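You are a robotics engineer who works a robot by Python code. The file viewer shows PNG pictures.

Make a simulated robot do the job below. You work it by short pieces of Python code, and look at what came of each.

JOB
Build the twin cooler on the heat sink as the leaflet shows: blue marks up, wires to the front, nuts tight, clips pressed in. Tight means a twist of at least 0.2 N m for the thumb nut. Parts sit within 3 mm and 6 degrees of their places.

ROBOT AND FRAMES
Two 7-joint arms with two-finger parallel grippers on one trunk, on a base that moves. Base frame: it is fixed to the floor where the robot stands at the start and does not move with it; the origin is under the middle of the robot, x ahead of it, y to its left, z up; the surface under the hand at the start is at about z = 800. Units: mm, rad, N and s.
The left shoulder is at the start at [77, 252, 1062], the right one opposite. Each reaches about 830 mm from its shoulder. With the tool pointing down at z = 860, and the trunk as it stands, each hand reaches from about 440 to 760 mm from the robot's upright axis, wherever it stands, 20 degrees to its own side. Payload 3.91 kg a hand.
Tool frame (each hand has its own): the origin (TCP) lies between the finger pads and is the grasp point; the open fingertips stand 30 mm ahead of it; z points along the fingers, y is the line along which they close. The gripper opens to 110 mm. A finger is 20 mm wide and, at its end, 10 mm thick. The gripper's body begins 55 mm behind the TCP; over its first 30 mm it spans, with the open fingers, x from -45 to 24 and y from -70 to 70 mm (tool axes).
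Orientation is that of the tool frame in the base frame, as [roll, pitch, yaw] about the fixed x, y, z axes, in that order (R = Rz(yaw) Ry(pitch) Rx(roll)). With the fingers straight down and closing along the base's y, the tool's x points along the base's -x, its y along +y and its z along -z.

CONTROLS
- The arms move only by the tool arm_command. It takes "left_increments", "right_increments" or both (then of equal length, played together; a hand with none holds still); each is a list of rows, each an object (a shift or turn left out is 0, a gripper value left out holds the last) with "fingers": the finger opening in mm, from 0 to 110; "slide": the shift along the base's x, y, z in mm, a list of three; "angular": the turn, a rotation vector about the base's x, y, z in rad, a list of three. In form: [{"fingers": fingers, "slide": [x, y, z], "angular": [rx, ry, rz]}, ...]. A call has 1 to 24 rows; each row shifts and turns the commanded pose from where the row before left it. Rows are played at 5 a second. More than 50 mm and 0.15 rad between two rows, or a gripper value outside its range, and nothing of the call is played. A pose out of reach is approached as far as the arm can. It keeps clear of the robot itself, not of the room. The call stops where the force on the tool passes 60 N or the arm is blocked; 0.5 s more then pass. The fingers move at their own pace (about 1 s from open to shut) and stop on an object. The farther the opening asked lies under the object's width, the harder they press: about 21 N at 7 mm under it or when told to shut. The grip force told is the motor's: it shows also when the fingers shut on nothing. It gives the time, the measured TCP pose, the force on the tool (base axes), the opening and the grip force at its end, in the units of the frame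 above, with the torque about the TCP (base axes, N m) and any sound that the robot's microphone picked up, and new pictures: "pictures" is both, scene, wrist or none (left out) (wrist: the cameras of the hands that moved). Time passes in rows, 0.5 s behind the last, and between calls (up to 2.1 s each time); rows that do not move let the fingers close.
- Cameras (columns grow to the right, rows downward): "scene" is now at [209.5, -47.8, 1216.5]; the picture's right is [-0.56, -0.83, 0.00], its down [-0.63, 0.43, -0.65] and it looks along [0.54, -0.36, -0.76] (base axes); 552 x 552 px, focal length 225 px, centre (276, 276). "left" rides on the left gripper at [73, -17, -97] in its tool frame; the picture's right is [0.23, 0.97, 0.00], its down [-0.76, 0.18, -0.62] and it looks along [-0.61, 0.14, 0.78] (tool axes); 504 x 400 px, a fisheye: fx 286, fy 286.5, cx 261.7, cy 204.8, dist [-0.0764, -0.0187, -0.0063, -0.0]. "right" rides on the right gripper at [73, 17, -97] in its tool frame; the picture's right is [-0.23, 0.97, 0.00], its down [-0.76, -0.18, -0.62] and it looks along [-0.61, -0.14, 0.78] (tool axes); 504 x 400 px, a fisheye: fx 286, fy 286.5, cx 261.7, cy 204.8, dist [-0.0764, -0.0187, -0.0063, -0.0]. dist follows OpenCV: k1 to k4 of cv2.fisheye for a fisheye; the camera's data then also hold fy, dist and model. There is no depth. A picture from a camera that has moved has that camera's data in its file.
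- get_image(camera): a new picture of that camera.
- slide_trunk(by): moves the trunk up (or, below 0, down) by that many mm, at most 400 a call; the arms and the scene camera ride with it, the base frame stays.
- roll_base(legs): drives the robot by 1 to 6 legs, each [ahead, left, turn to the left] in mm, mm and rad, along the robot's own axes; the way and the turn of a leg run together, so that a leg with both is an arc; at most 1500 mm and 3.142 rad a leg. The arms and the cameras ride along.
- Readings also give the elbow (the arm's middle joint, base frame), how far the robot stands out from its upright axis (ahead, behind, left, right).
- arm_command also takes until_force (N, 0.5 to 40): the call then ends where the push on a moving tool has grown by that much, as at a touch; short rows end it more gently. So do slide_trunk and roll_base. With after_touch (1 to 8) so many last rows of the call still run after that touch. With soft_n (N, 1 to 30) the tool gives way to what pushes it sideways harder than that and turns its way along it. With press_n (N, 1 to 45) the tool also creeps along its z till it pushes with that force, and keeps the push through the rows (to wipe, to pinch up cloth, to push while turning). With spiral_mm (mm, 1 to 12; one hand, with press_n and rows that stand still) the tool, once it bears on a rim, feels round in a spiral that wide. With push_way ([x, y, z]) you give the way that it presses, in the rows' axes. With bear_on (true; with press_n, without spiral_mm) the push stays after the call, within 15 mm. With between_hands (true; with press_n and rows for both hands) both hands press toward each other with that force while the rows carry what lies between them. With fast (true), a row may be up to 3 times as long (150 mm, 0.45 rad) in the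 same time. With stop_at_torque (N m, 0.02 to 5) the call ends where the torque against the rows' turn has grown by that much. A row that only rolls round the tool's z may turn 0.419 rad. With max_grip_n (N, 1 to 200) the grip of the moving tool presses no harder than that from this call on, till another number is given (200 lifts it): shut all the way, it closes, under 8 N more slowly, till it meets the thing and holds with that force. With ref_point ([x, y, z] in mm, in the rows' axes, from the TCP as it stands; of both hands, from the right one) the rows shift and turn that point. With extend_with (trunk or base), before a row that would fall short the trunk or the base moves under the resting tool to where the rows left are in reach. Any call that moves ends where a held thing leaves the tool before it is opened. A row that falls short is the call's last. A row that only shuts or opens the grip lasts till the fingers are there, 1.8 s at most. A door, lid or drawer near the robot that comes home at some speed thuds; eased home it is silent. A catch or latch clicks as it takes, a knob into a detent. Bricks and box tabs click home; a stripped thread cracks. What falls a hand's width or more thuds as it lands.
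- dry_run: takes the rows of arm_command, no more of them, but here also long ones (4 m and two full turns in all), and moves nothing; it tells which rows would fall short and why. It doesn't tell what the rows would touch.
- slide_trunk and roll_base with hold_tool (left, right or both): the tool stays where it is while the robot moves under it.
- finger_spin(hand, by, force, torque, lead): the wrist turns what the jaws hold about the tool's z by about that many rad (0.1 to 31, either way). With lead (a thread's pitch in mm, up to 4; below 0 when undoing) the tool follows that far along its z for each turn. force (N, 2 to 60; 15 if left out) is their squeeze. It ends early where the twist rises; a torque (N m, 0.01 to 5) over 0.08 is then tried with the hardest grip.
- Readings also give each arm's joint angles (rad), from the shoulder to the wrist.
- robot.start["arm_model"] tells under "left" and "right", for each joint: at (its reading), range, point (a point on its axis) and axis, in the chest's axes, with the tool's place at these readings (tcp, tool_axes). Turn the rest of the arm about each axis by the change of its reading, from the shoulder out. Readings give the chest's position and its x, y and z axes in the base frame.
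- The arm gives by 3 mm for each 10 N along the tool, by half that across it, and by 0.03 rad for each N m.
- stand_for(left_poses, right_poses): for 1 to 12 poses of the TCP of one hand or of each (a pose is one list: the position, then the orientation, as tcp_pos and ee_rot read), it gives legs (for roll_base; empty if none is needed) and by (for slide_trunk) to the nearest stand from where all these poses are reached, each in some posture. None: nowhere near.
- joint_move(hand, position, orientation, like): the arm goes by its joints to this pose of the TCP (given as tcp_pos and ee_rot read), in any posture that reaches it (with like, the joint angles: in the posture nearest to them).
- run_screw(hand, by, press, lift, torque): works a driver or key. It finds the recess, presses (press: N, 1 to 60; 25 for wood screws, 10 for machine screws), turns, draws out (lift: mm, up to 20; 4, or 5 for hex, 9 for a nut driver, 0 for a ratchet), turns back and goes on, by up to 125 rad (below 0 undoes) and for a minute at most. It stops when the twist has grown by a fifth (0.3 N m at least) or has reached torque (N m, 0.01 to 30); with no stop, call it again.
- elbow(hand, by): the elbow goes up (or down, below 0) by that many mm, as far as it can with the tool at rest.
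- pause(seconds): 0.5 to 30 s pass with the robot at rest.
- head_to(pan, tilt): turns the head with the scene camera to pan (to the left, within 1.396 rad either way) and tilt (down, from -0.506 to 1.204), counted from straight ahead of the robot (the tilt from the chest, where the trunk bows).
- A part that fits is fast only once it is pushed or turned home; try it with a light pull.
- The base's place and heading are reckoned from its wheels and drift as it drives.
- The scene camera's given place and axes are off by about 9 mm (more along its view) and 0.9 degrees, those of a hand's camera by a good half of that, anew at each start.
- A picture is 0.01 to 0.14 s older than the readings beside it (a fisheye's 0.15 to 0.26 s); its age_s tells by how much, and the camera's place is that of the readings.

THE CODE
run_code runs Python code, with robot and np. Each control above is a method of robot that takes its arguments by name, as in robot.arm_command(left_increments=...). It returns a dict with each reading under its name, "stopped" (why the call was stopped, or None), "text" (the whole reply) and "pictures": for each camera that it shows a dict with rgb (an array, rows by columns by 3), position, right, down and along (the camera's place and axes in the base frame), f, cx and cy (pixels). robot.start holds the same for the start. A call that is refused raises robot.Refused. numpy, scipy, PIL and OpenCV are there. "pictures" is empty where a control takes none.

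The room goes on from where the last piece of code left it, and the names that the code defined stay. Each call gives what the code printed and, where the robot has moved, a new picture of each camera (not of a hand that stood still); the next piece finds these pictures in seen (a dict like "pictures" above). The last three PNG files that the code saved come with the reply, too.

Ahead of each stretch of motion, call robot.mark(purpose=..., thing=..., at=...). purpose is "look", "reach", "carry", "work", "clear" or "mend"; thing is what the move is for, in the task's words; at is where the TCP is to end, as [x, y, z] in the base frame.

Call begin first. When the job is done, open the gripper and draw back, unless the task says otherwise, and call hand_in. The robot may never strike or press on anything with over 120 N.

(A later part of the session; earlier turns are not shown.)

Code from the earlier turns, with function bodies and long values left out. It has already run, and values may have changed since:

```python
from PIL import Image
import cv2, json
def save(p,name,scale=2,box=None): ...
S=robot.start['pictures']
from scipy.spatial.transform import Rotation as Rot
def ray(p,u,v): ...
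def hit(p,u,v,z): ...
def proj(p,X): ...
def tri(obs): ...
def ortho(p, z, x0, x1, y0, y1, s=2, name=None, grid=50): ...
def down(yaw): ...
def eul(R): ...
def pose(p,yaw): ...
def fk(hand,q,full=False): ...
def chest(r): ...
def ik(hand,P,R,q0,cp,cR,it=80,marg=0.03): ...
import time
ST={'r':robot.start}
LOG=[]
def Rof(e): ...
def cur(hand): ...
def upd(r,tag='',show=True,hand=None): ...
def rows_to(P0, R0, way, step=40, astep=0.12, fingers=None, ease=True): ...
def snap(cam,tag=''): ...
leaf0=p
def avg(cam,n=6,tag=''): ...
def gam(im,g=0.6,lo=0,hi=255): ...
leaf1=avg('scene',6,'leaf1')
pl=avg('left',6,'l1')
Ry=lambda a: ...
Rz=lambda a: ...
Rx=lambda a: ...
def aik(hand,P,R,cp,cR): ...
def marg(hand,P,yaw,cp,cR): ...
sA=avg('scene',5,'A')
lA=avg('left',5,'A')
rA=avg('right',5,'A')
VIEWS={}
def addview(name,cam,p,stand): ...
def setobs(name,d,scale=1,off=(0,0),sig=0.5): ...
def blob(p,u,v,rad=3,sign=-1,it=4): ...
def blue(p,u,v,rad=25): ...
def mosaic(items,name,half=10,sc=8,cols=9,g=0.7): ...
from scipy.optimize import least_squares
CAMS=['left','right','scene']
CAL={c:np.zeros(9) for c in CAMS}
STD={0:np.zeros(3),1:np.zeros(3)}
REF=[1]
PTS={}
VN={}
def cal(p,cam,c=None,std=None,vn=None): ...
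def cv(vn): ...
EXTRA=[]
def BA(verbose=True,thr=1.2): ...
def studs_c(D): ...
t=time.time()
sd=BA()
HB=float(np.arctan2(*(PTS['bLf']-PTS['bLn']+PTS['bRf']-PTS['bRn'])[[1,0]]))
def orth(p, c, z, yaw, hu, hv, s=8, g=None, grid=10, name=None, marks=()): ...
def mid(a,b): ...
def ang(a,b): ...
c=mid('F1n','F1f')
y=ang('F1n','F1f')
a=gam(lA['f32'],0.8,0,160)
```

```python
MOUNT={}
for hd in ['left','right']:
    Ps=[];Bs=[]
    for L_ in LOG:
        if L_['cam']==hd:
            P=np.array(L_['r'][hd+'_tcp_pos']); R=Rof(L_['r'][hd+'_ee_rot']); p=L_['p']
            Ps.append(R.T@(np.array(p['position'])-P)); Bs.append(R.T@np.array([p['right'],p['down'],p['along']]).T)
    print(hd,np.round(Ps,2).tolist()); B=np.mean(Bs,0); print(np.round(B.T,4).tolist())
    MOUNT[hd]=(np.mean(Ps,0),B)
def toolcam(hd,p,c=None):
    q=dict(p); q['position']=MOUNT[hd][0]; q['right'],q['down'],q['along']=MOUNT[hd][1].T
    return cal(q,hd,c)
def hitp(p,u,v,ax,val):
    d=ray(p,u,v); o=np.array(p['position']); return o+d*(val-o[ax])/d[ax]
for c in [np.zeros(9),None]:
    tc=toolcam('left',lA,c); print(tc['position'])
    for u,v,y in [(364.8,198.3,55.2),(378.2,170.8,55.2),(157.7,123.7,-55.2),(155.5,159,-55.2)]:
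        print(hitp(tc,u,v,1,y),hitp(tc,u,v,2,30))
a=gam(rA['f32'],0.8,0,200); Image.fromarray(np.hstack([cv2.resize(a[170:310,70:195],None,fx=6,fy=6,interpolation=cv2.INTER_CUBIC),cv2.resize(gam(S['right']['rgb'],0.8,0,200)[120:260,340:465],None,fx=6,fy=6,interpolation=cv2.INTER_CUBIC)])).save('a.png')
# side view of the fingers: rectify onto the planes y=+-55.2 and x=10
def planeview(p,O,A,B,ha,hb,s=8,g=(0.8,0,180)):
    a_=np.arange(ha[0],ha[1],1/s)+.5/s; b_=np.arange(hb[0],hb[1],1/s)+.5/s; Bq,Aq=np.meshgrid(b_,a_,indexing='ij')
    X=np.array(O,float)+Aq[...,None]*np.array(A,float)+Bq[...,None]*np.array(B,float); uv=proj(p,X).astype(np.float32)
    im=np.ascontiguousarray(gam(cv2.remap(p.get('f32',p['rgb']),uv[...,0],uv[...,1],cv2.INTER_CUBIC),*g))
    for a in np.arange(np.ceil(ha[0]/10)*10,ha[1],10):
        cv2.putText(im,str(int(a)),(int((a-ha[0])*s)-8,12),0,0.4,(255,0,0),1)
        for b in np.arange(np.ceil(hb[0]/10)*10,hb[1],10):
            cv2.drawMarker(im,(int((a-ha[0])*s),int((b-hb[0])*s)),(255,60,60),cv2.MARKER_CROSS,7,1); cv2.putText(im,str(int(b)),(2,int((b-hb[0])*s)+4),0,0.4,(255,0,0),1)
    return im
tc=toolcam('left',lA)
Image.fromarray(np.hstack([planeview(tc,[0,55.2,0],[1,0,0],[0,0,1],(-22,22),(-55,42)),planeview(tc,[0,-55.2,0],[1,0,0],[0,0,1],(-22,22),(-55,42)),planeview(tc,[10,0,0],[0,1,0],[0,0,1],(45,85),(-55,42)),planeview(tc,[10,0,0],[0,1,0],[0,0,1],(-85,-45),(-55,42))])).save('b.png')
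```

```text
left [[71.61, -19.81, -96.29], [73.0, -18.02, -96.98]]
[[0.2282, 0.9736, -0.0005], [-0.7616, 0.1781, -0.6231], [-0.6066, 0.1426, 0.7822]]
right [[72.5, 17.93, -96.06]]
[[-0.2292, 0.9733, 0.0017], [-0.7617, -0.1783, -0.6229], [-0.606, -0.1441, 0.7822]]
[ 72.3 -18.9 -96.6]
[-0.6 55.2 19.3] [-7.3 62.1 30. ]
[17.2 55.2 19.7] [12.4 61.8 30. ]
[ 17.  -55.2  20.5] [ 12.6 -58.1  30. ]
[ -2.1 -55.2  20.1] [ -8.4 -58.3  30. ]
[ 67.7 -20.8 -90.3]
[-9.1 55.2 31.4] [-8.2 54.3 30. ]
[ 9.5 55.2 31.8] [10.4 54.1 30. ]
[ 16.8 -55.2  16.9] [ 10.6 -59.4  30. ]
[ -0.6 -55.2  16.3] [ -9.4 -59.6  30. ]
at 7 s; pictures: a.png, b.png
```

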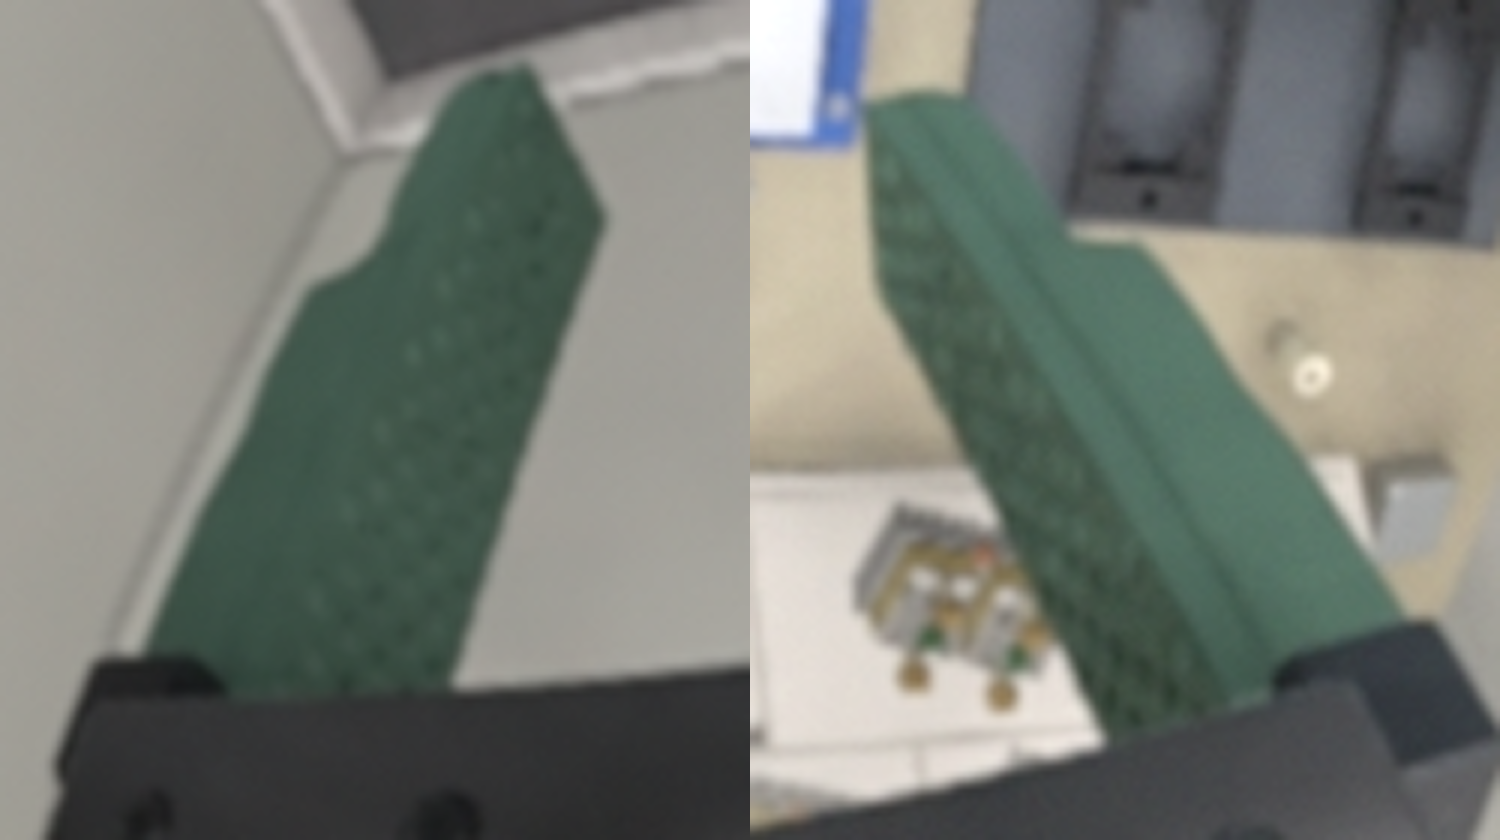

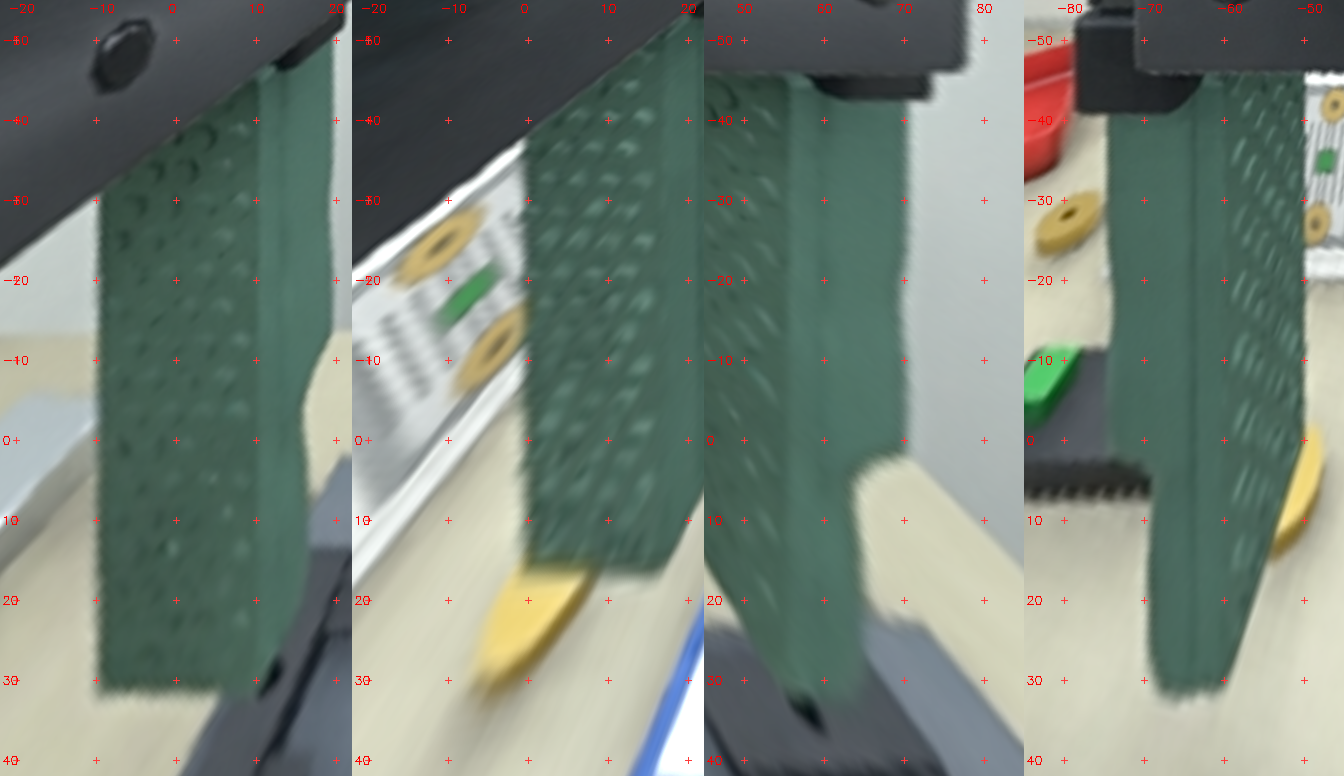

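```python
def orthn(B): U,_,Vt=np.linalg.svd(B); return U@Vt
Bl=orthn(np.array([[0.2285,0.9735,0],[-0.7614,0.1787,-0.6232],[-0.6067,0.1424,0.7821]]).T); Br=np.diag([1,-1,1])@Bl@np.diag([-1,1,1])
MOUNT={'left':(np.array([72.7,-17.4,-96.7]),Bl),'right':(np.array([72.7,17.4,-96.7]),Br)}
print(np.round(Br.T,4).tolist())
def toolpose_from(p,hd):
    B=orthn(np.array([p['right'],p['down'],p['along']]).T); R=B@MOUNT[hd][1].T; return np.array(p['position'])-R@MOUNT[hd][0],R
FING=[]  # (hand, sx, sy, width, u, v, sig)
FING+=[('left',-1,1,110.4,364.8,198.3,.5),('left',1,1,110.4,378.2,170.8,.7),('left',1,-1,110.4,157.7,123.7,.5),('left',-1,-1,110.4,155.5,159,.9)]
FING+=[('right',1,-1,110,157.3,180,.6),('right',-1,-1,110,170.7,205.7,.5),('right',1,1,110,358.3,136.7,.6),('right',-1,1,110,360.8,167.8,.9)]
INTR={'left':{k:lA[k] for k in ['f','fy','cx','cy','dist','model']},'right':{k:rA[k] for k in ['f','fy','cx','cy','dist','model']}}
FPAR=np.array([9.6,29.8])
CEXTRA=[]
def fing_res(C,FP):
    o=[(FP[0]-9.6)/0.4,(FP[1]-29.8)/0.3]
    tcs={hd:toolcam(hd,INTR[hd],C[hd]) for hd in ['left','right']}
    for hd,sx,sy,w,u,v,sg in FING: o+=list((proj(tcs[hd],[sx*FP[0],sy*w/2,FP[1]])-[u,v])/sg)
    return np.array(o)
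CEXTRA.append(fing_res)
def BA(verbose=True,thr=1.2,only=None):
    global FPAR
    names=sorted({k for V in VIEWS.values() for k in V['obs']}); names=[k for k in names if sum(k in V['obs'] for V in VIEWS.values())>=2]
    for k in names:
        if k not in PTS: PTS[k]=tri([(cv(vn),*V['obs'][k][:2]) for vn,V in VIEWS.items() if k in V['obs']])[0]
    vns=list(VIEWS); sts=[s for s in STD if s not in REF]; idx={k:i for i,k in enumerate(names)}
    x0=np.r_[np.concatenate([CAL[c] for c in CAMS]),np.concatenate([STD[s] for s in sts]),np.concatenate([VN.get(v,np.zeros(6)) for v in vns]),np.concatenate([PTS[k] for k in names]),FPAR]
    o1=27; o2=o1+3*len(sts); o3=o2+6*len(vns)
    sg=np.r_[[3.5,3.5,4.5,.007,.007,.007,.001,.5,.5]*2,[5,5,8,.01,.01,.012,.001,.5,.5],[8,8,.015]*len(sts),[.5,.5,.5,.001,.001,.001]*len(vns)]
    pre={}
    for vn in vns:
        ks=[k for k in VIEWS[vn]['obs'] if k in idx]; pre[vn]=(ks,np.array([idx[k] for k in ks],int),np.array([VIEWS[vn]['obs'][k] for k in ks]).reshape(-1,3))
    cache={}
    def res(x,split=False):
        Pn=x[o3:-2].reshape(-1,3); out=[x[:o3]/sg]; d={}
        for j,vn in enumerate(vns):
            V=VIEWS[vn]; ks,ii,ob=pre[vn]
            if not len(ks): continue
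            ci=CAMS.index(V['cam']); s=V['stand']; st=x[o1+3*sts.index(s):][:3] if s in sts else None
            key=(vn,x[9*ci:9*ci+9].tobytes(),None if st is None else st.tobytes(),x[o2+6*j:o2+6*j+6].tobytes())
            if key not in cache: cache[key]=cal(V['p'],V['cam'],x[9*ci:9*ci+9].copy(),st,x[o2+6*j:o2+6*j+6])
            e=proj(cache[key],Pn[ii])-ob[:,:2]; d[vn]=(ks,e)
            e=(e/ob[:,2:]).ravel(); out.append(np.sign(e)*np.sqrt(2*4*(np.sqrt(1+e*e/4)-1)))
        D={k:Pn[i] for k,i in idx.items()}
        for f in EXTRA: out.append(np.atleast_1d(f(D)))
        for f in CEXTRA: out.append(np.atleast_1d(f({c:x[9*i:9*i+9] for i,c in enumerate(CAMS)},x[-2:])))
        return d if split else np.concatenate(out)
    so=least_squares(res,x0,x_scale=np.r_[sg,np.ones(3*len(names)+2)],method='lm',max_nfev=6000); x=so.x
    for i,c in enumerate(CAMS): CAL[c]=x[9*i:9*i+9]
    for i,s in enumerate(sts): STD[s]=x[o1+3*i:o1+3*i+3]
    for j,vn in enumerate(vns): VN[vn]=x[o2+6*j:o2+6*j+6]
    for k,i in idx.items(): PTS[k]=x[o3+3*i:o3+3*i+3]
    FPAR=x[-2:]
    C=np.linalg.pinv(so.jac.T@so.jac); sd=np.sqrt(np.diag(C))
    if verbose:
        print('cost',round(so.cost*2,1),'dof',len(so.fun)-len(x),'FP',FPAR.round(2).tolist())
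        for i,c in enumerate(CAMS): print(c,np.round(CAL[c][:3],2).tolist(),'mrad',np.round(CAL[c][3:7]*1e3,1).tolist(),CAL[c][7:].round(1).tolist(),'sd',sd[9*i:9*i+3].round(2).tolist())
        print({s:np.round(STD[s],4).tolist() for s in sts})
        for vn,(ks,e) in res(x,True).items():
            if only is None or vn in only: print(vn,'rms',round(float(np.sqrt((e**2).mean())),2),'vn',np.round(VN[vn][:3],2).tolist(),np.round(VN[vn][3:]*1e3,1).tolist(),[(k,np.round(a,1).tolist()) for k,a in zip(ks,e) if np.hypot(*a)>thr])
    return {k:sd[o3+3*i:o3+3*i+3] for k,i in idx.items()}
sd=BA(); print(fing_res(CAL,FPAR))
for k in ['F1n','F1f','F2n','F2f','M1','bLf','bLn','bRf','bRn','tLf','H1l','N1']: print(k,PTS[k],sd[k])
print(np.linalg.norm(PTS['bLf']-PTS['bLn']),np.linalg.norm(PTS['bLf']-PTS['bRf']))
```

```text
[[-0.2285, 0.9735, 0.0], [-0.7614, -0.1787, -0.6232], [-0.6067, -0.1424, 0.7821]]
cost 85.1 dof 211 FP [9.33, 29.76]
left [-2.28, -0.0, 12.76] mrad [1.0, -7.5, -1.1, 0.6] [0.3, 0.0] sd [0.35, 0.49, 0.48]
right [2.02, -1.75, -2.39] mrad [10.5, -0.4, 9.9, -0.8] [0.2, -0.1] sd [0.35, 0.49, 0.55]
scene [-0.64, 0.77, -1.58] mrad [-0.8, 11.7, -20.8, 0.1] [-0.3, 0.1] sd [1.29, 1.31, 0.99]
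{0: [-3.3931, -7.7413, 0.0037]}
l0 rms 0.24 vn [0.15, -0.23, -0.34] [-0.0, 0.4, 0.1] []
r0 rms 0.24 vn [-0.13, 0.04, 0.71] [-0.1, 0.0, -0.0] []
l1 rms 0.09 vn [-0.04, 0.15, 0.02] [0.1, -0.1, 0.0] []
lA rms 0.29 vn [-0.16, -0.12, -0.35] [-0.6, -0.0, 0.0] [('tLf', [0.4, -1.2])]
rA rms 0.33 vn [0.18, 0.14, -0.04] [0.3, -0.1, -0.3] []
sA rms 0.23 vn [-0.01, 0.01, 0.0] [-0.2, 0.1, 0.1] []
[-0.7 -0.1 -0.3  1.3  1.  -0.2 -0.4  0.   0.3 -1.2  0.9  0.3  0.2  0.  -0.7 -0.3 -0.8 -0.7]
F1n [ 353.6 -113.2  816.2] [0.8 0.7 0.8]
F1f [ 433.9 -129.4  816.2] [0.9 0.7 0.8]
F2n [377.5   4.8 816.2] [0.9 0.8 0.8]
F2f [457.8 -12.  816.2] [0.9 0.8 0.8]
M1 [ 310.5 -125.3  817.1] [0.8 0.6 0.9]
bLf [ 362.1 -280.1  833.6] [0.8 0.6 0.9]
bLn [ 281.8 -263.8  833.6] [0.8 0.6 0.9]
bRf [ 347.  -354.3  833.6] [0.9 0.7 0.9]
bRn [ 266.8 -338.1  833.6] [0.8 0.7 0.9]
tLf [ 362.1 -280.1  896.2] [0.8 0.6 0.9]
H1l [ 230.  -432.8  801.8] [0.9 0.7 1.1]
N1 [ 448.2 -287.2  810.8] [1.1 0.7 1. ]
81.91488721697891 75.74744614833354
at 7 s; pictures: none, as the robot has not moved
```

```python
CMD={}
def best_pose(hd,p=None):
    P,R=cur(hd)
    if p is None: return P,R
    P2,R2=toolpose_from(p,hd)
    return (P+P2)/2,Rot.from_matrix(np.array([R,R2])).mean().as_matrix()
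def go(hd,way,fingers=None,step=40,astep=0.12,tag='',start=None,tail=0,dry=False,ease=True,**kw):
    P,R=start if start is not None else CMD.get(hd) or cur(hd)
    rows=rows_to(P,R,way,step,astep,fingers,ease)+[{} for _ in range(tail)]
    if dry: print(len(rows),robot.dry_run(**{hd+'_increments':rows})['text']); return
    r=upd(robot.arm_command(**{hd+'_increments':rows},**kw),tag,hand=hd)
    CMD[hd]=None if r.get('stopped') else (np.array(way[-1][0],float),way[-1][1])
    P,R=cur(hd); print('  err',(P-np.array(way[-1][0])).round(2).tolist(),(Rot.from_matrix(R@way[-1][1].T).as_rotvec()*1e3).round(1).tolist())
    return r
q=cv('lA'); P0=q['position']-Rof(ST['r']['left_ee_rot'])@toolcam('left',INTR['left'])['position']; print(P0,cur('left')[0],toolpose_from(lA,'left')[0])
CMD['left']=best_pose('left',lA)
c=mid('F1n','F1f'); y=ang('F1n','F1f')
robot.mark(purpose='reach',thing='black frame',at=[c[0],c[1],842])
go('left',[([c[0],c[1],930],down(y)),([c[0],c[1],875],down(y))],fingers=72,tag='hoverF1')
p=avg('left',5,'hF1'); print(toolpose_from(p,'left')[0]); save(p,'a.png',3,(0,0,504,330))
```

```text
[ 363.2 -156.1 1008.6] [ 363.8 -155.4 1008.7] [ 363.3 -155.9 1008.9]
hoverF1 left t 8.8 pos [393.5, -119.5, 874.9] rot [-3.141, -0.001, 2.944] F [-0.2, 0.1, 0.1] T [0.0, 0.0, 0.02] w 72.0 gf 0.0 q [2.096, 1.04, -1.531, 2.072, 1.562, -1.59, 1.025]
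  | left joints allow a turn about the tool's z of: [4.014, -1.92]
  err [-0.26, 1.77, -0.1] [-0.4, 1.1, 1.4]
[ 393.  -120.9  876.3]
at 9 s; pictures: scene, left, a.png
```

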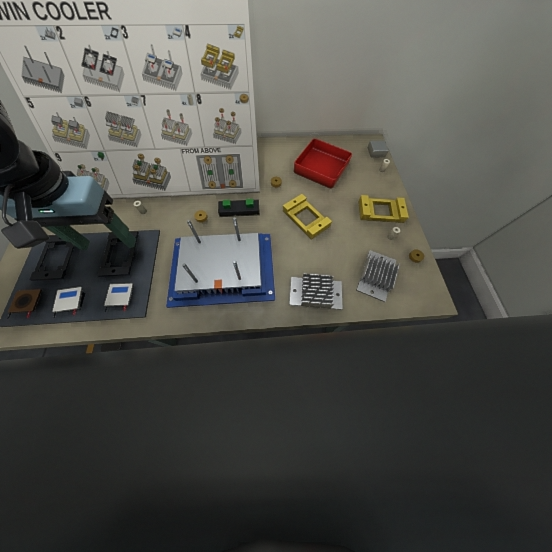

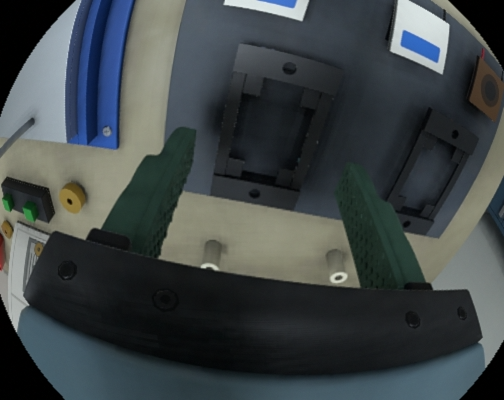

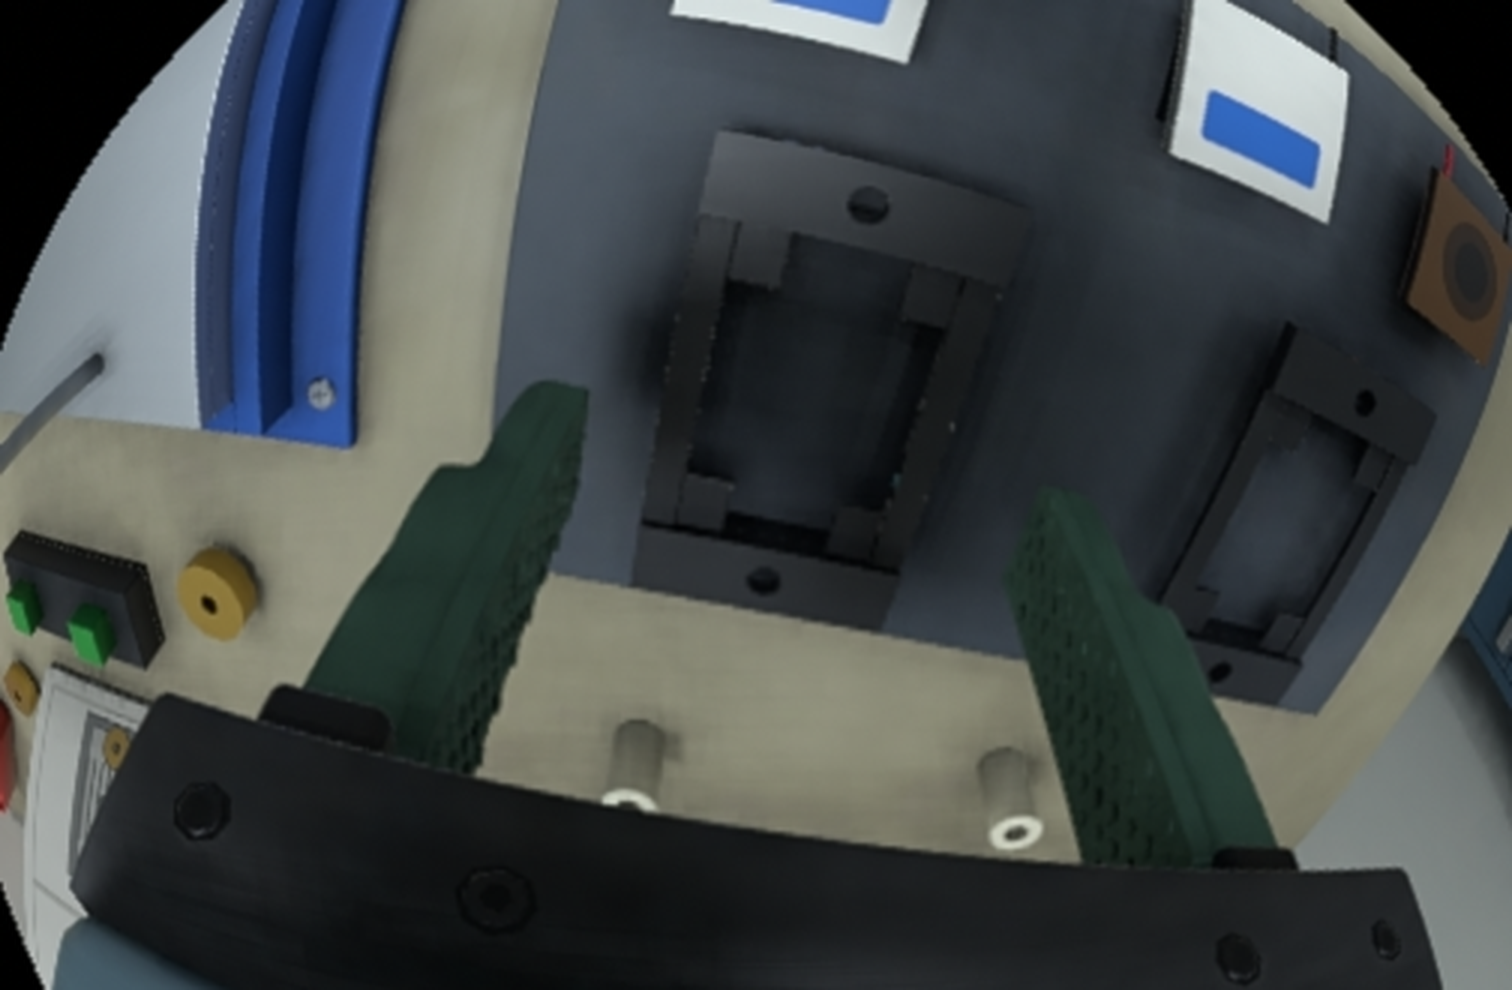

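```python
def samp(p,X,ch=None):
    im=p.get('f32',p['rgb']).astype(np.float32); uv=proj(p,X).astype(np.float32); sh=uv.shape[:-1]
    uv=uv.reshape(-1,sh[-1],2) if len(sh)>1 else uv.reshape(1,-1,2)
    g=cv2.remap(im,uv[...,0],uv[...,1],cv2.INTER_CUBIC).reshape(*sh,3)
    return g if ch is None else g@np.array(ch,np.float32)
def circ(p,C,r0,sign=1,dr=1.5,ch=(1/3,1/3,1/3),search=2.5,arc=None,fixr=False,A=(1,0,0),B=(0,1,0)):
    # circle in the plane through C; sign=+1: brighter outside. returns centre, radius, rms
    C=np.array(C,float); A=np.array(A,float); B=np.array(B,float)
    th=np.linspace(0,2*np.pi,48,endpoint=False) if arc is None else np.linspace(arc[0],arc[1],32)
    D=np.outer(np.cos(th),A)+np.outer(np.sin(th),B)
    if search>0:
        g=np.arange(-search,search+.01,0.25); O=np.array([C+a*A+b*B for a in g for b in g])
        e=min(0.6,r0*.3); sc=(samp(p,O[:,None,:]+D[None]*(r0+e),ch)-samp(p,O[:,None,:]+D[None]*(r0-e),ch))*sign
        sc=np.sign(sc)*np.sqrt(np.abs(sc)); C=O[np.argmax(sc.mean(1))]
    r=r0
    for it in range(3):
        rr=r+np.linspace(-dr,dr,61); G=samp(p,C+D[:,None,:]*rr[None,:,None],ch)*sign
        G=cv2.GaussianBlur(G,(9,1),2.0); dG=np.gradient(G,axis=1); i=dG[:,3:-3].argmax(1)+3
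        w=np.clip(dG[np.arange(len(th)),i],1e-6,None); pk=[]
        for j in range(len(th)):
            ww=np.clip(dG[j]-0.6*w[j],0,None)*(np.abs(np.arange(61)-i[j])<15); pk.append((ww*rr).sum()/(ww.sum()+1e-9) if ww.sum()>0 else r)
        pk=np.array(pk); w=np.sqrt(np.clip(w/np.median(w),0,1))
        M=np.c_[np.cos(th),np.sin(th),np.ones(len(th))]
        f=lambda x:np.r_[(M@x-pk)*w,(x[2]-r0)*(10 if fixr else 0)]
        x=least_squares(f,[0,0,r],loss='cauchy',f_scale=0.12).x; C=C+x[0]*A+x[1]*B; r=x[2]
    return C,float(r),float(np.sqrt(np.median(f(x)**2)))
def obs_circ(vn,k,r0,sig=0.2,C0=None,**kw):
    q=cv(vn); C,r,e=circ(q,PTS[k] if C0 is None else C0,r0,**kw); uv=proj(q,C); VIEWS[vn]['obs'][k]=[float(uv[0]),float(uv[1]),sig]
    print(vn,k,'d',(C-PTS[k]).round(2).tolist() if k in PTS else C,'r',round(r,2),'e',round(e,2)); return C
def obs_blue(vn,k):
    q=cv(vn); C=PTS[k]; g=np.arange(-22,22,.2); X,Y=np.meshgrid(g,g); b=samp(q,np.stack([C[0]+X,C[1]+Y,np.full_like(X,C[2])],-1),(-1,0,1))
    pk=np.median(b[np.hypot(X,Y)<2]); W=np.clip((b-0.3*pk)/(0.4*pk),0,1); n,lab=cv2.connectedComponents((W>0).astype(np.uint8)); W=W*(lab==lab[110,110])
    m=np.array([(W*X).sum(),(W*Y).sum()])/W.sum(); Cv=np.cov(np.array([X.ravel(),Y.ravel()]),aweights=W.ravel()); ev,evec=np.linalg.eigh(Cv); a=np.arctan(evec[1,0]/evec[0,0])
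    uv=proj(q,[C[0]+m[0],C[1]+m[1],C[2]]); VIEWS[vn]['obs'][k]=[float(uv[0]),float(uv[1]),0.2]; print(vn,k,'d',m.round(2).tolist(),'yaw',round(a,4),'size',np.sqrt(12*ev).round(1)); return a
def showobs(vns,name,**kw): mosaic([(vn+':'+k,VIEWS[vn]['p'],o[0],o[1],*([proj(cv(vn),PTS[k])] if k in PTS else [])) for vn in vns for k,o in VIEWS[vn]['obs'].items()],name,**kw)
addview('hF1','left',p,1)
for k in ['F1n','F1f','F2n','F2f']: obs_circ('hF1',k,3.25)
obs_circ('hF1','V2',5.5,sign=-1,sig=.3); obs_circ('hF1','N1',2.5,sig=.3); obs_circ('hF1','N2',2.5,sig=.4); obs_blue('hF1','M2')
for v in ['lA','l0']:
    for k in ['M1','M2']: obs_blue(v,k)
setobs('hF1',dict(bLf=(96,363),cLf=(200,429),wLf=(320,394)),3,sig=.7)
showobs(['hF1'],'a.png',half=14,cols=6)
tc=toolcam('left',INTR['left'])
mosaic([('f',p,*proj(tc,[sx*FPAR[0],sy*36,FPAR[1]])) for sy in (-1,1) for sx in (1,-1)],'b.png',half=16,sc=10,cols=4)
print([proj(tc,[sx*FPAR[0],sy*36,FPAR[1]]) for sy in (-1,1) for sx in (1,-1)])
```

```text
hF1 F1n d [-0.61, 1.15, 0.0] r 3.59 e 0.05
hF1 F1f d [-0.39, 0.83, 0.0] r 3.51 e 0.09
hF1 F2n d [-0.52, 1.12, 0.0] r 3.4 e 0.09
hF1 F2f d [-0.09, 1.42, 0.0] r 3.49 e 0.11
hF1 V2 d [-0.28, 1.12, 0.0] r 7.27 e 0.1
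hF1 N1 d [0.59, -0.33, 0.0] r 3.11 e 0.14
hF1 N2 d [1.9, -2.21, 0.0] r 3.12 e 0.39
hF1 M2 d [-0.68, 1.52] yaw -0.1041 size [11.3 28.5]
lA M1 d [-0.04, 0.11] yaw -0.2179 size [11.2 28.3]
lA M2 d [0.05, 0.54] yaw -0.1064 size [11.1 28. ]
l0 M1 d [-0.11, -0.01] yaw -0.2258 size [11.3 28.1]
l0 M2 d [-0.2, -0.05] yaw -0.1062 size [11.2 28. ]
[array([196.7, 129.6]), array([192.5, 164.2]), array([346.5, 161.6]), array([333.2, 191.9])]
at 9 s; pictures: a.png, b.png
```

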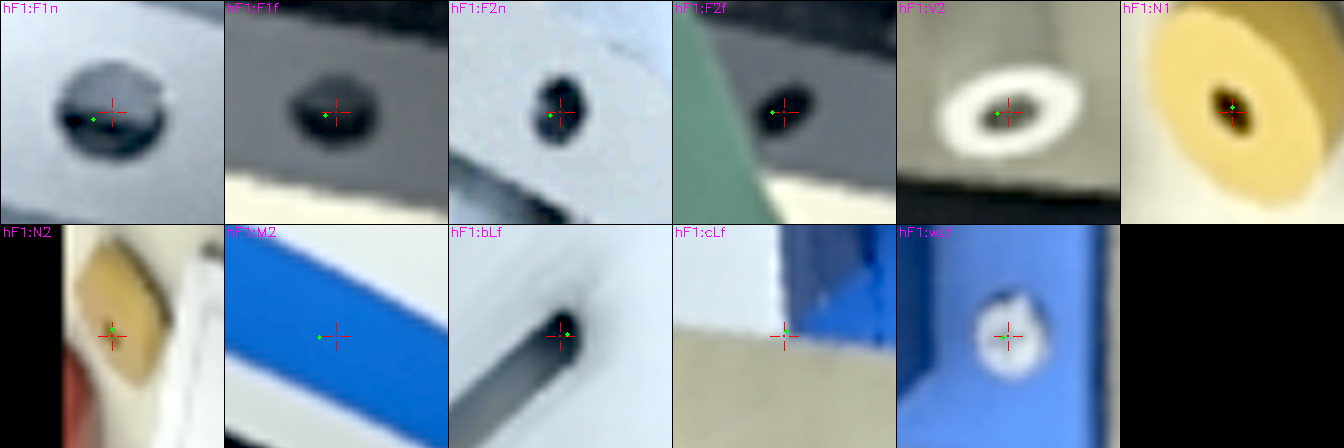

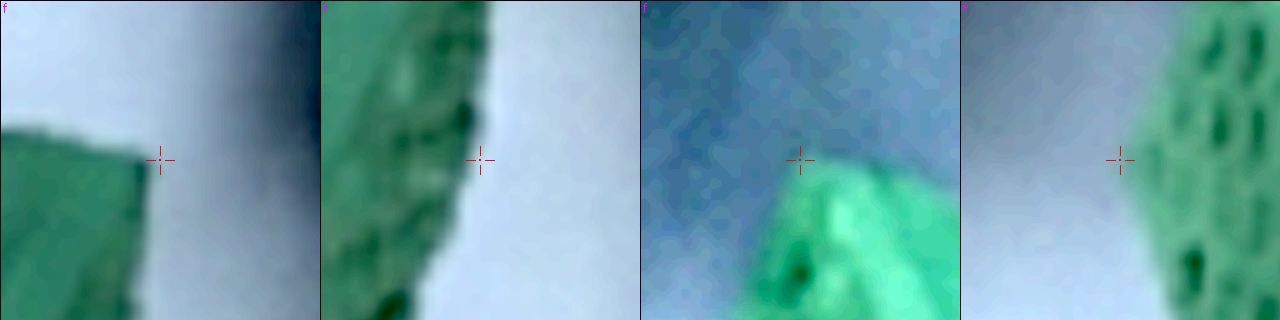

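```python
FING+=[('left',1,-1,72,195.6,129.1,.5),('left',1,1,72,346.3,161.6,.6),('left',-1,1,72,333.2,191.7,.5)]
del VIEWS['hF1']['obs']['N2']
for v in ['lA','l0']:
    for k in ['F1n','F1f','F2n']: obs_circ(v,k,3.5,search=1)
# mat corners
setobs('lA',dict(Kfr=(688,426),Kfl=(1228,560)),3,sig=.6); setobs('l0',dict(Kfr=(488,329),Kfl=(968,519),Knl=(1167,204)),3,sig=.6); setobs('lA',dict(Knl=(1377,214)),3,sig=.6)
setobs('hF1',dict(Kfl=(1316,714)),3,sig=.6); setobs('sA',dict(Kfr=(1428,85),Kfl=(318,137)),9,(0,220),sig=.5)
sd=BA(); print(fing_res(CAL,FPAR))
for k in ['F1n','F1f','F2n','F2f','M1','M2','bLf','bLn','bRf','bRn','tLf','H1l','N1','Kfr','Kfl','Knl']: print(k,PTS[k],sd[k])
print(np.linalg.norm(PTS['bLf']-PTS['bLn']),np.linalg.norm(PTS['bLf']-PTS['bRf']))
def tool_of(vn):
    q=cv(vn); hd=VIEWS[vn]['cam']; tc=toolcam(hd,INTR[hd])
    R=np.array([q['right'],q['down'],q['along']]).T@np.array([tc['right'],tc['down'],tc['along']]); return q['position']-R@tc['position'],R
def perr(a,b): return (a[0]-b[0]).round(2).tolist(),(Rot.from_matrix(a[1]@b[1].T).as_rotvec()*1e3).round(1).tolist()
print('true-cmd',perr(tool_of('hF1'),CMD['left']))
c=mid('F2n','F2f'); y=ang('F2n','F2f'); u=np.array([np.cos(y),np.sin(y),0]); v=np.array([-np.sin(y),np.cos(y),0])
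O=c*[1,1,0]
Image.fromarray(np.vstack([planeview(cv('hF1'),O-27.5*v,u,[0,0,-1],(-60,60),(-825,-795),12,(0.8,5,110)),planeview(cv('l1'),O+27.5*v,u,[0,0,-1],(-60,60),(-825,-795),12,(0.8,5,110)),planeview(cv('sA'),O-27.5*v,u,[0,0,-1],(-60,60),(-825,-795),12,(0.8,5,110))])).save('a.png')
c=mid('F1n','F1f'); y=ang('F1n','F1f'); print(c,y)
orth(cv('hF1'),c,c[2],y,56,40,9,(0.8,10,110),name='b.png')
```

```text
lA F1n d [-0.28, 0.24, 0.0] r 3.43 e 0.12
lA F1f d [0.03, -0.03, 0.0] r 3.23 e 0.16
lA F2n d [0.31, -0.32, 0.0] r 3.22 e 0.22
l0 F1n d [-0.45, 0.23, 0.0] r 3.23 e 0.12
l0 F1f d [-0.44, -0.1, 0.0] r 3.23 e 0.18
l0 F2n d [-0.48, 0.21, 0.0] r 3.58 e 0.12
cost 105.1 dof 246 FP [9.32, 29.76]
left [-2.31, 0.11, 13.16] mrad [1.3, -6.1, -0.5, 0.1] [0.4, 0.1] sd [0.27, 0.4, 0.42]
right [1.94, -1.59, -2.43] mrad [11.6, 0.2, 9.8, -0.8] [0.2, -0.1] sd [0.34, 0.46, 0.55]
scene [-1.32, 0.42, -1.94] mrad [-2.5, 11.9, -21.0, 0.1] [-0.3, 0.1] sd [1.24, 1.29, 0.95]
{0: [-3.2956, -7.2317, 0.0036]}
l0 rms 0.24 vn [0.16, -0.24, -0.16] [-0.2, 0.3, 0.0] []
r0 rms 0.25 vn [-0.09, 0.06, 0.75] [-0.2, 0.0, 0.0] []
l1 rms 0.09 vn [-0.07, 0.14, 0.05] [0.0, -0.0, -0.0] []
lA rms 0.31 vn [-0.37, 0.13, -0.18] [-0.5, 0.1, 0.6] [('tLf', [0.3, -1.2])]
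rA rms 0.33 vn [0.22, 0.23, -0.01] [0.5, -0.2, -0.3] []
sA rms 0.22 vn [-0.0, 0.01, 0.01] [-0.2, 0.1, 0.1] []
hF1 rms 0.16 vn [0.17, -0.34, -0.45] [0.3, -0.2, -0.5] []
[-0.7 -0.1 -0.4  1.1  0.9 -0.4 -1.4 -0.2 -0.2 -1.3  0.9  0.2  0.2 -0.  -0.8 -0.2 -0.9 -0.7  1.4  0.6  0.1 -0.2 -0.2  0.2]
F1n [ 353.2 -112.2  816.1] [0.5 0.4 0.7]
F1f [ 433.6 -128.7  816.1] [0.6 0.4 0.7]
F2n [377.3   5.4 816.1] [0.5 0.5 0.7]
F2f [457.7 -11.1 816.1] [0.6 0.6 0.7]
M1 [ 310.2 -124.6  817.3] [0.5 0.4 0.8]
M2 [324.8 -37.1 817.3] [0.5 0.5 0.8]
bLf [ 361.9 -279.5  833.9] [0.6 0.5 0.7]
bLn [ 281.6 -263.2  833.9] [0.5 0.5 0.7]
bRf [ 346.9 -353.6  833.9] [0.6 0.6 0.7]
bRn [ 266.5 -337.3  833.9] [0.6 0.6 0.7]
tLf [ 361.9 -279.5  896.3] [0.6 0.5 0.8]
H1l [ 229.8 -432.2  801.7] [0.8 0.6 1. ]
N1 [ 448.1 -286.5  810.9] [0.7 0.5 0.8]
Kfr [ 439.1 -195.4  801.5] [1.2 0.7 1.9]
Kfl [488.9  49.1 801.5] [1.5 1.5 1.8]
Knl [302.7  86.3 802.5] [1.  2.8 4.3]
81.95320213189045 75.65730974073419
true-cmd ([-0.54, 0.03, 0.85], [-0.4, 2.6, 0.6])
[ 393.4 -120.5  816.1] -0.20226902296179813
at 9 s; pictures: a.png, b.png
```

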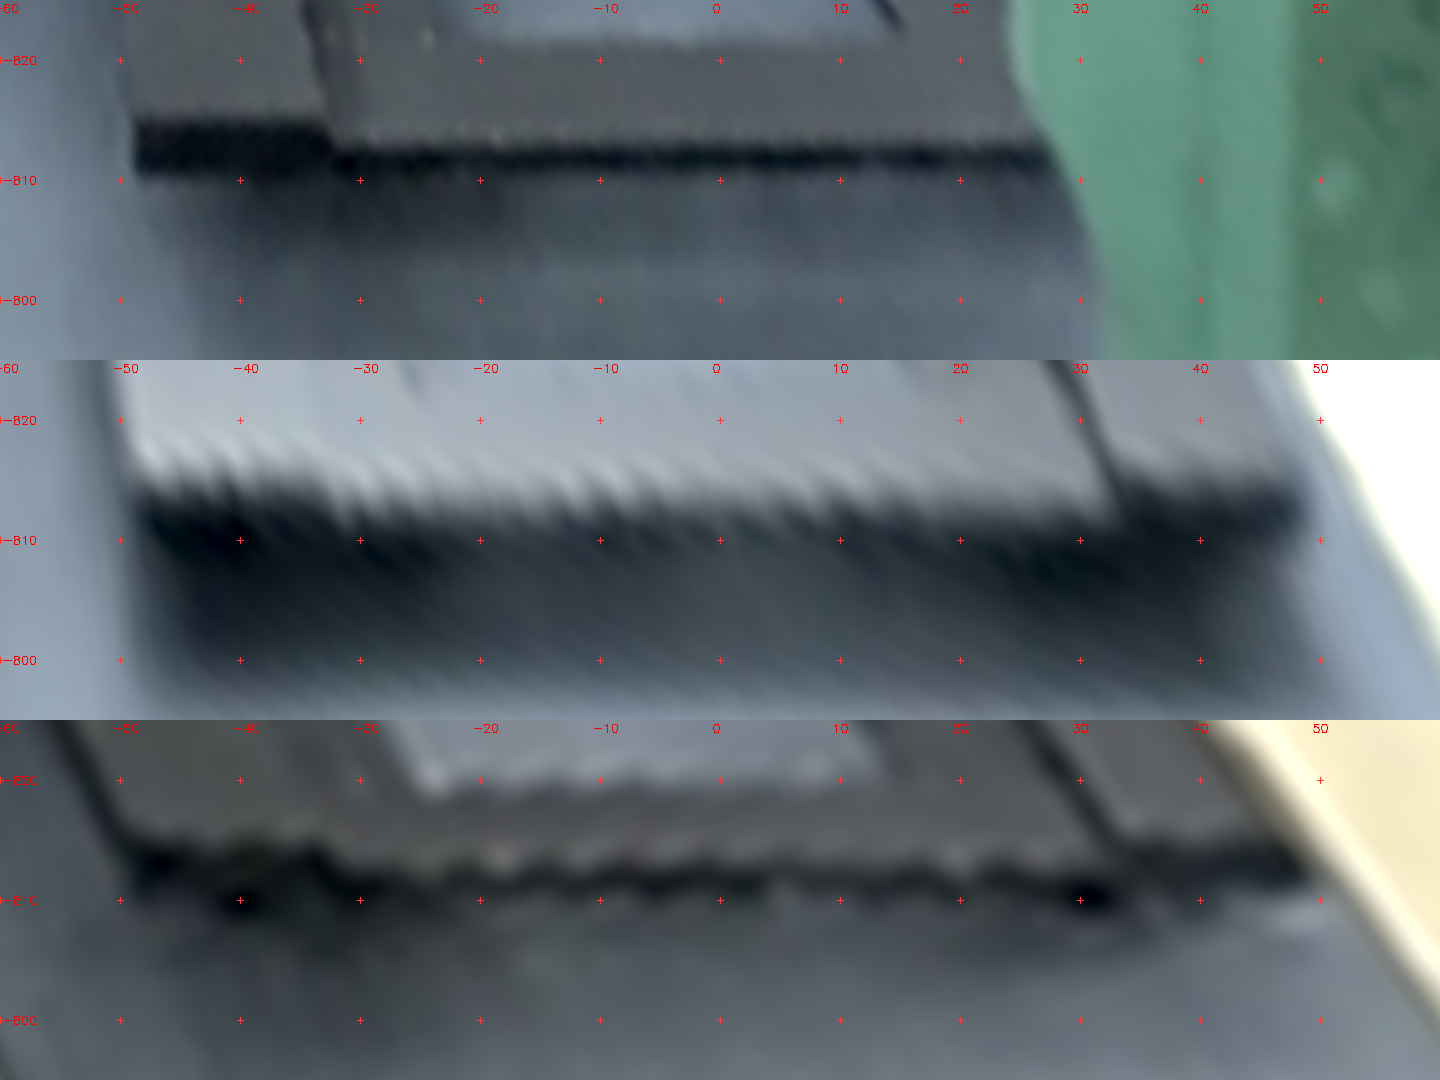

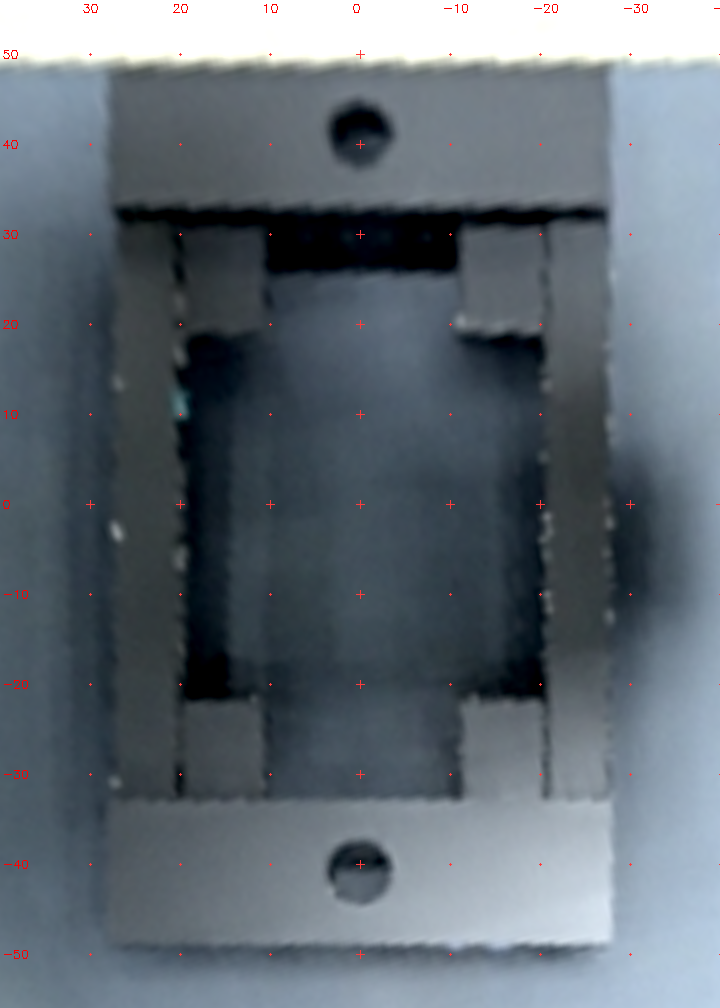

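```python
def grip(hd,w,tag='',n=1,**kw): return upd(robot.arm_command(**{hd+'_increments':[{'fingers':float(w)}]+[{}]*(n-1)},**kw),tag,hand=hd)
CMD['left']=tool_of('hF1')
go('left',[([c[0],c[1],839.8],down(y))],step=20,tag='downF1')
grip('left',44,'gripF1')
p=avg('left',5,'gF1'); save(gam(p['f32'],0.7,0,200),'a.png',3,(0,0,504,300))
def intool(hd,p,k,r0,X0,**kw):
    tc=toolcam(hd,p); C,r,e=circ(tc,X0,r0,**kw); print(k,'in tool',C.round(2).tolist(),'r',round(r,2),'e',round(e,2)); return C
a=intool('left',p,'n',3.5,[41,0,23.7]); b=intool('left',p,'f',3.5,[-41,0,23.7]); print(np.linalg.norm(a-b))
```

```text
downF1 left t 9.7 pos [393.4, -117.7, 838.9] rot [3.141, -0.001, 2.944] F [1.3, 0.6, -0.4] T [-0.05, 0.02, -0.01] w 72.0 gf 0.0 q [2.025, 1.038, -1.559, 2.066, 1.487, -1.529, 1.021]
  | left joints allow a turn about the tool's z of: [4.014, -1.92]
  err [0.0, 2.78, -0.9] [0.8, 0.9, 4.7]
gripF1 left t 10.2 pos [393.2, -117.6, 838.8] rot [3.138, -0.001, 2.934] F [0.4, 0.1, -0.2] T [-0.01, -0.03, -0.01] w 55.0 gf 21.2 q [2.023, 1.04, -1.559, 2.066, 1.487, -1.529, 1.014]
  | left joints allow a turn about the tool's z of: [4.014, -1.92]
n in tool [40.12, 0.32, 23.7] r 3.62 e 0.03
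f in tool [-41.98, 0.49, 23.7] r 3.45 e 0.1
82.09890966429724
at 10 s; pictures: scene, left, a.png
```

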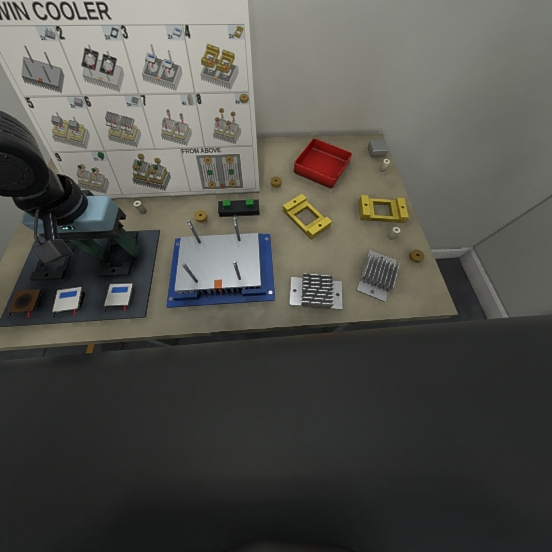

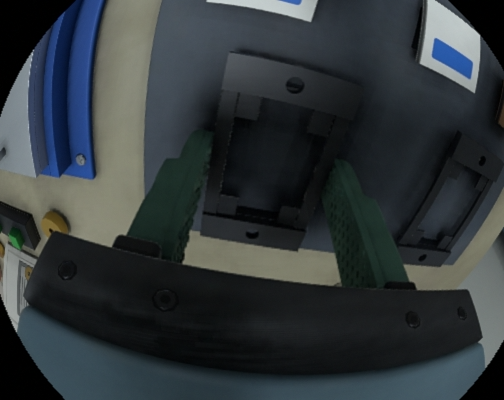

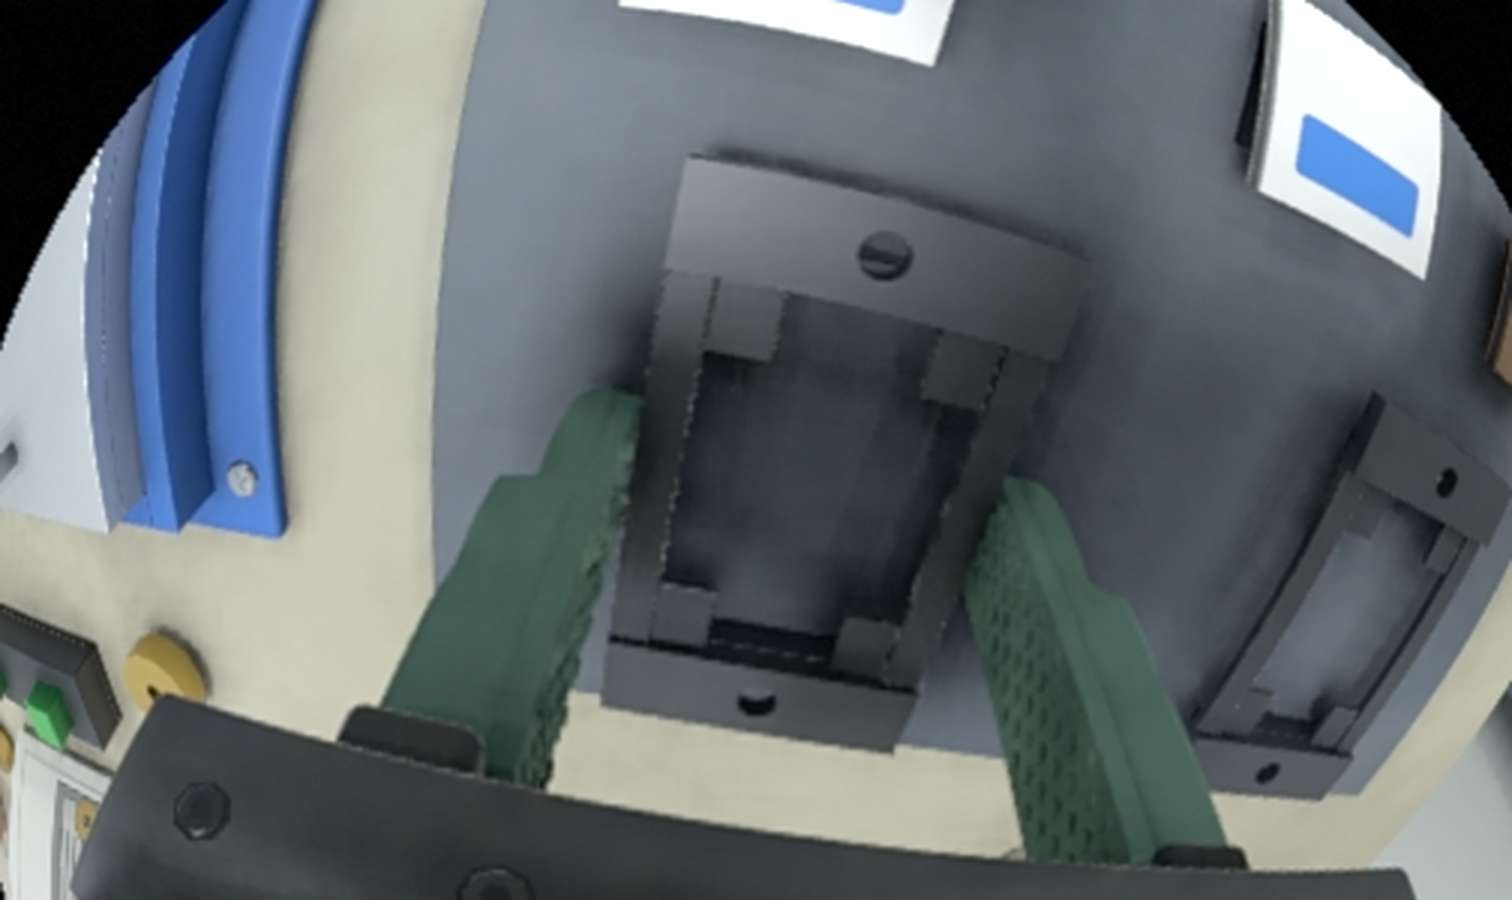

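```python
addview('gF1','left',p,1)
for k in ['F2n','F2f']: obs_circ('gF1',k,3.5)
obs_blue('gF1','M2'); setobs('gF1',dict(cLf=(108,532),wLf=(241,479),Kfl=(1358,794)),3,sig=.6)
def bay(s): return mid('b'+s+'n','b'+s+'f')
HB=float(np.arctan2(*(PTS['bLf']-PTS['bLn']+PTS['bRf']-PTS['bRn'])[[1,0]]))
cR_=bay('R'); P,R=CMD['left']; print(cR_,HB)
tgt=cR_-down(HB)@np.array([-0.93,0.4,0]); tgt[2]=934
robot.mark(purpose='carry',thing='black frame',at=[tgt[0],tgt[1],862])
go('left',[(P+[0,0,45],R),([P[0]-15,P[1]-45,935],down(HB)),([tgt[0]+20,tgt[1]+70,950],down(HB)),([tgt[0],tgt[1],945],down(HB)),(tgt,down(HB))],step=35,tag='overR')
p=avg('left',5,'oR'); save(gam(p['f32'],0.8,0,255),'a.png',3,(0,0,504,300))
a=intool('left',p,'n',3.5,[40.1,0.3,23.7],search=1); b=intool('left',p,'f',3.5,[-42,0.5,23.7],search=1); print(np.linalg.norm(a-b))
```

```text
gF1 F2n d [1.36, 2.16, 0.0] r 3.49 e 0.05
gF1 F2f d [1.36, 2.05, 0.0] r 3.4 e 0.08
gF1 M2 d [1.38, 1.98] yaw -0.102 size [11.2 28.5]
[ 306.7 -345.5  833.9] -0.20012392137806378
overR left t 12.8 pos [306.9, -345.3, 932.9] rot [3.14, 0.001, 2.944] F [-0.1, 0.3, 0.0] T [-0.03, -0.02, -0.01] w 54.9 gf 20.5 q [2.255, 0.374, -1.504, 1.984, 1.716, -1.627, 1.613]
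  | left joints allow a turn about the tool's z of: [4.538, -1.396]
  err [1.2, 0.38, -1.1] [1.4, -1.3, 2.5]
n in tool [40.7, 1.33, 23.7] r 3.72 e 0.28
f in tool [-42.1, 0.42, 23.7] r 3.35 e 0.11
82.80556094236034
at 13 s; pictures: scene, left, a.png
```

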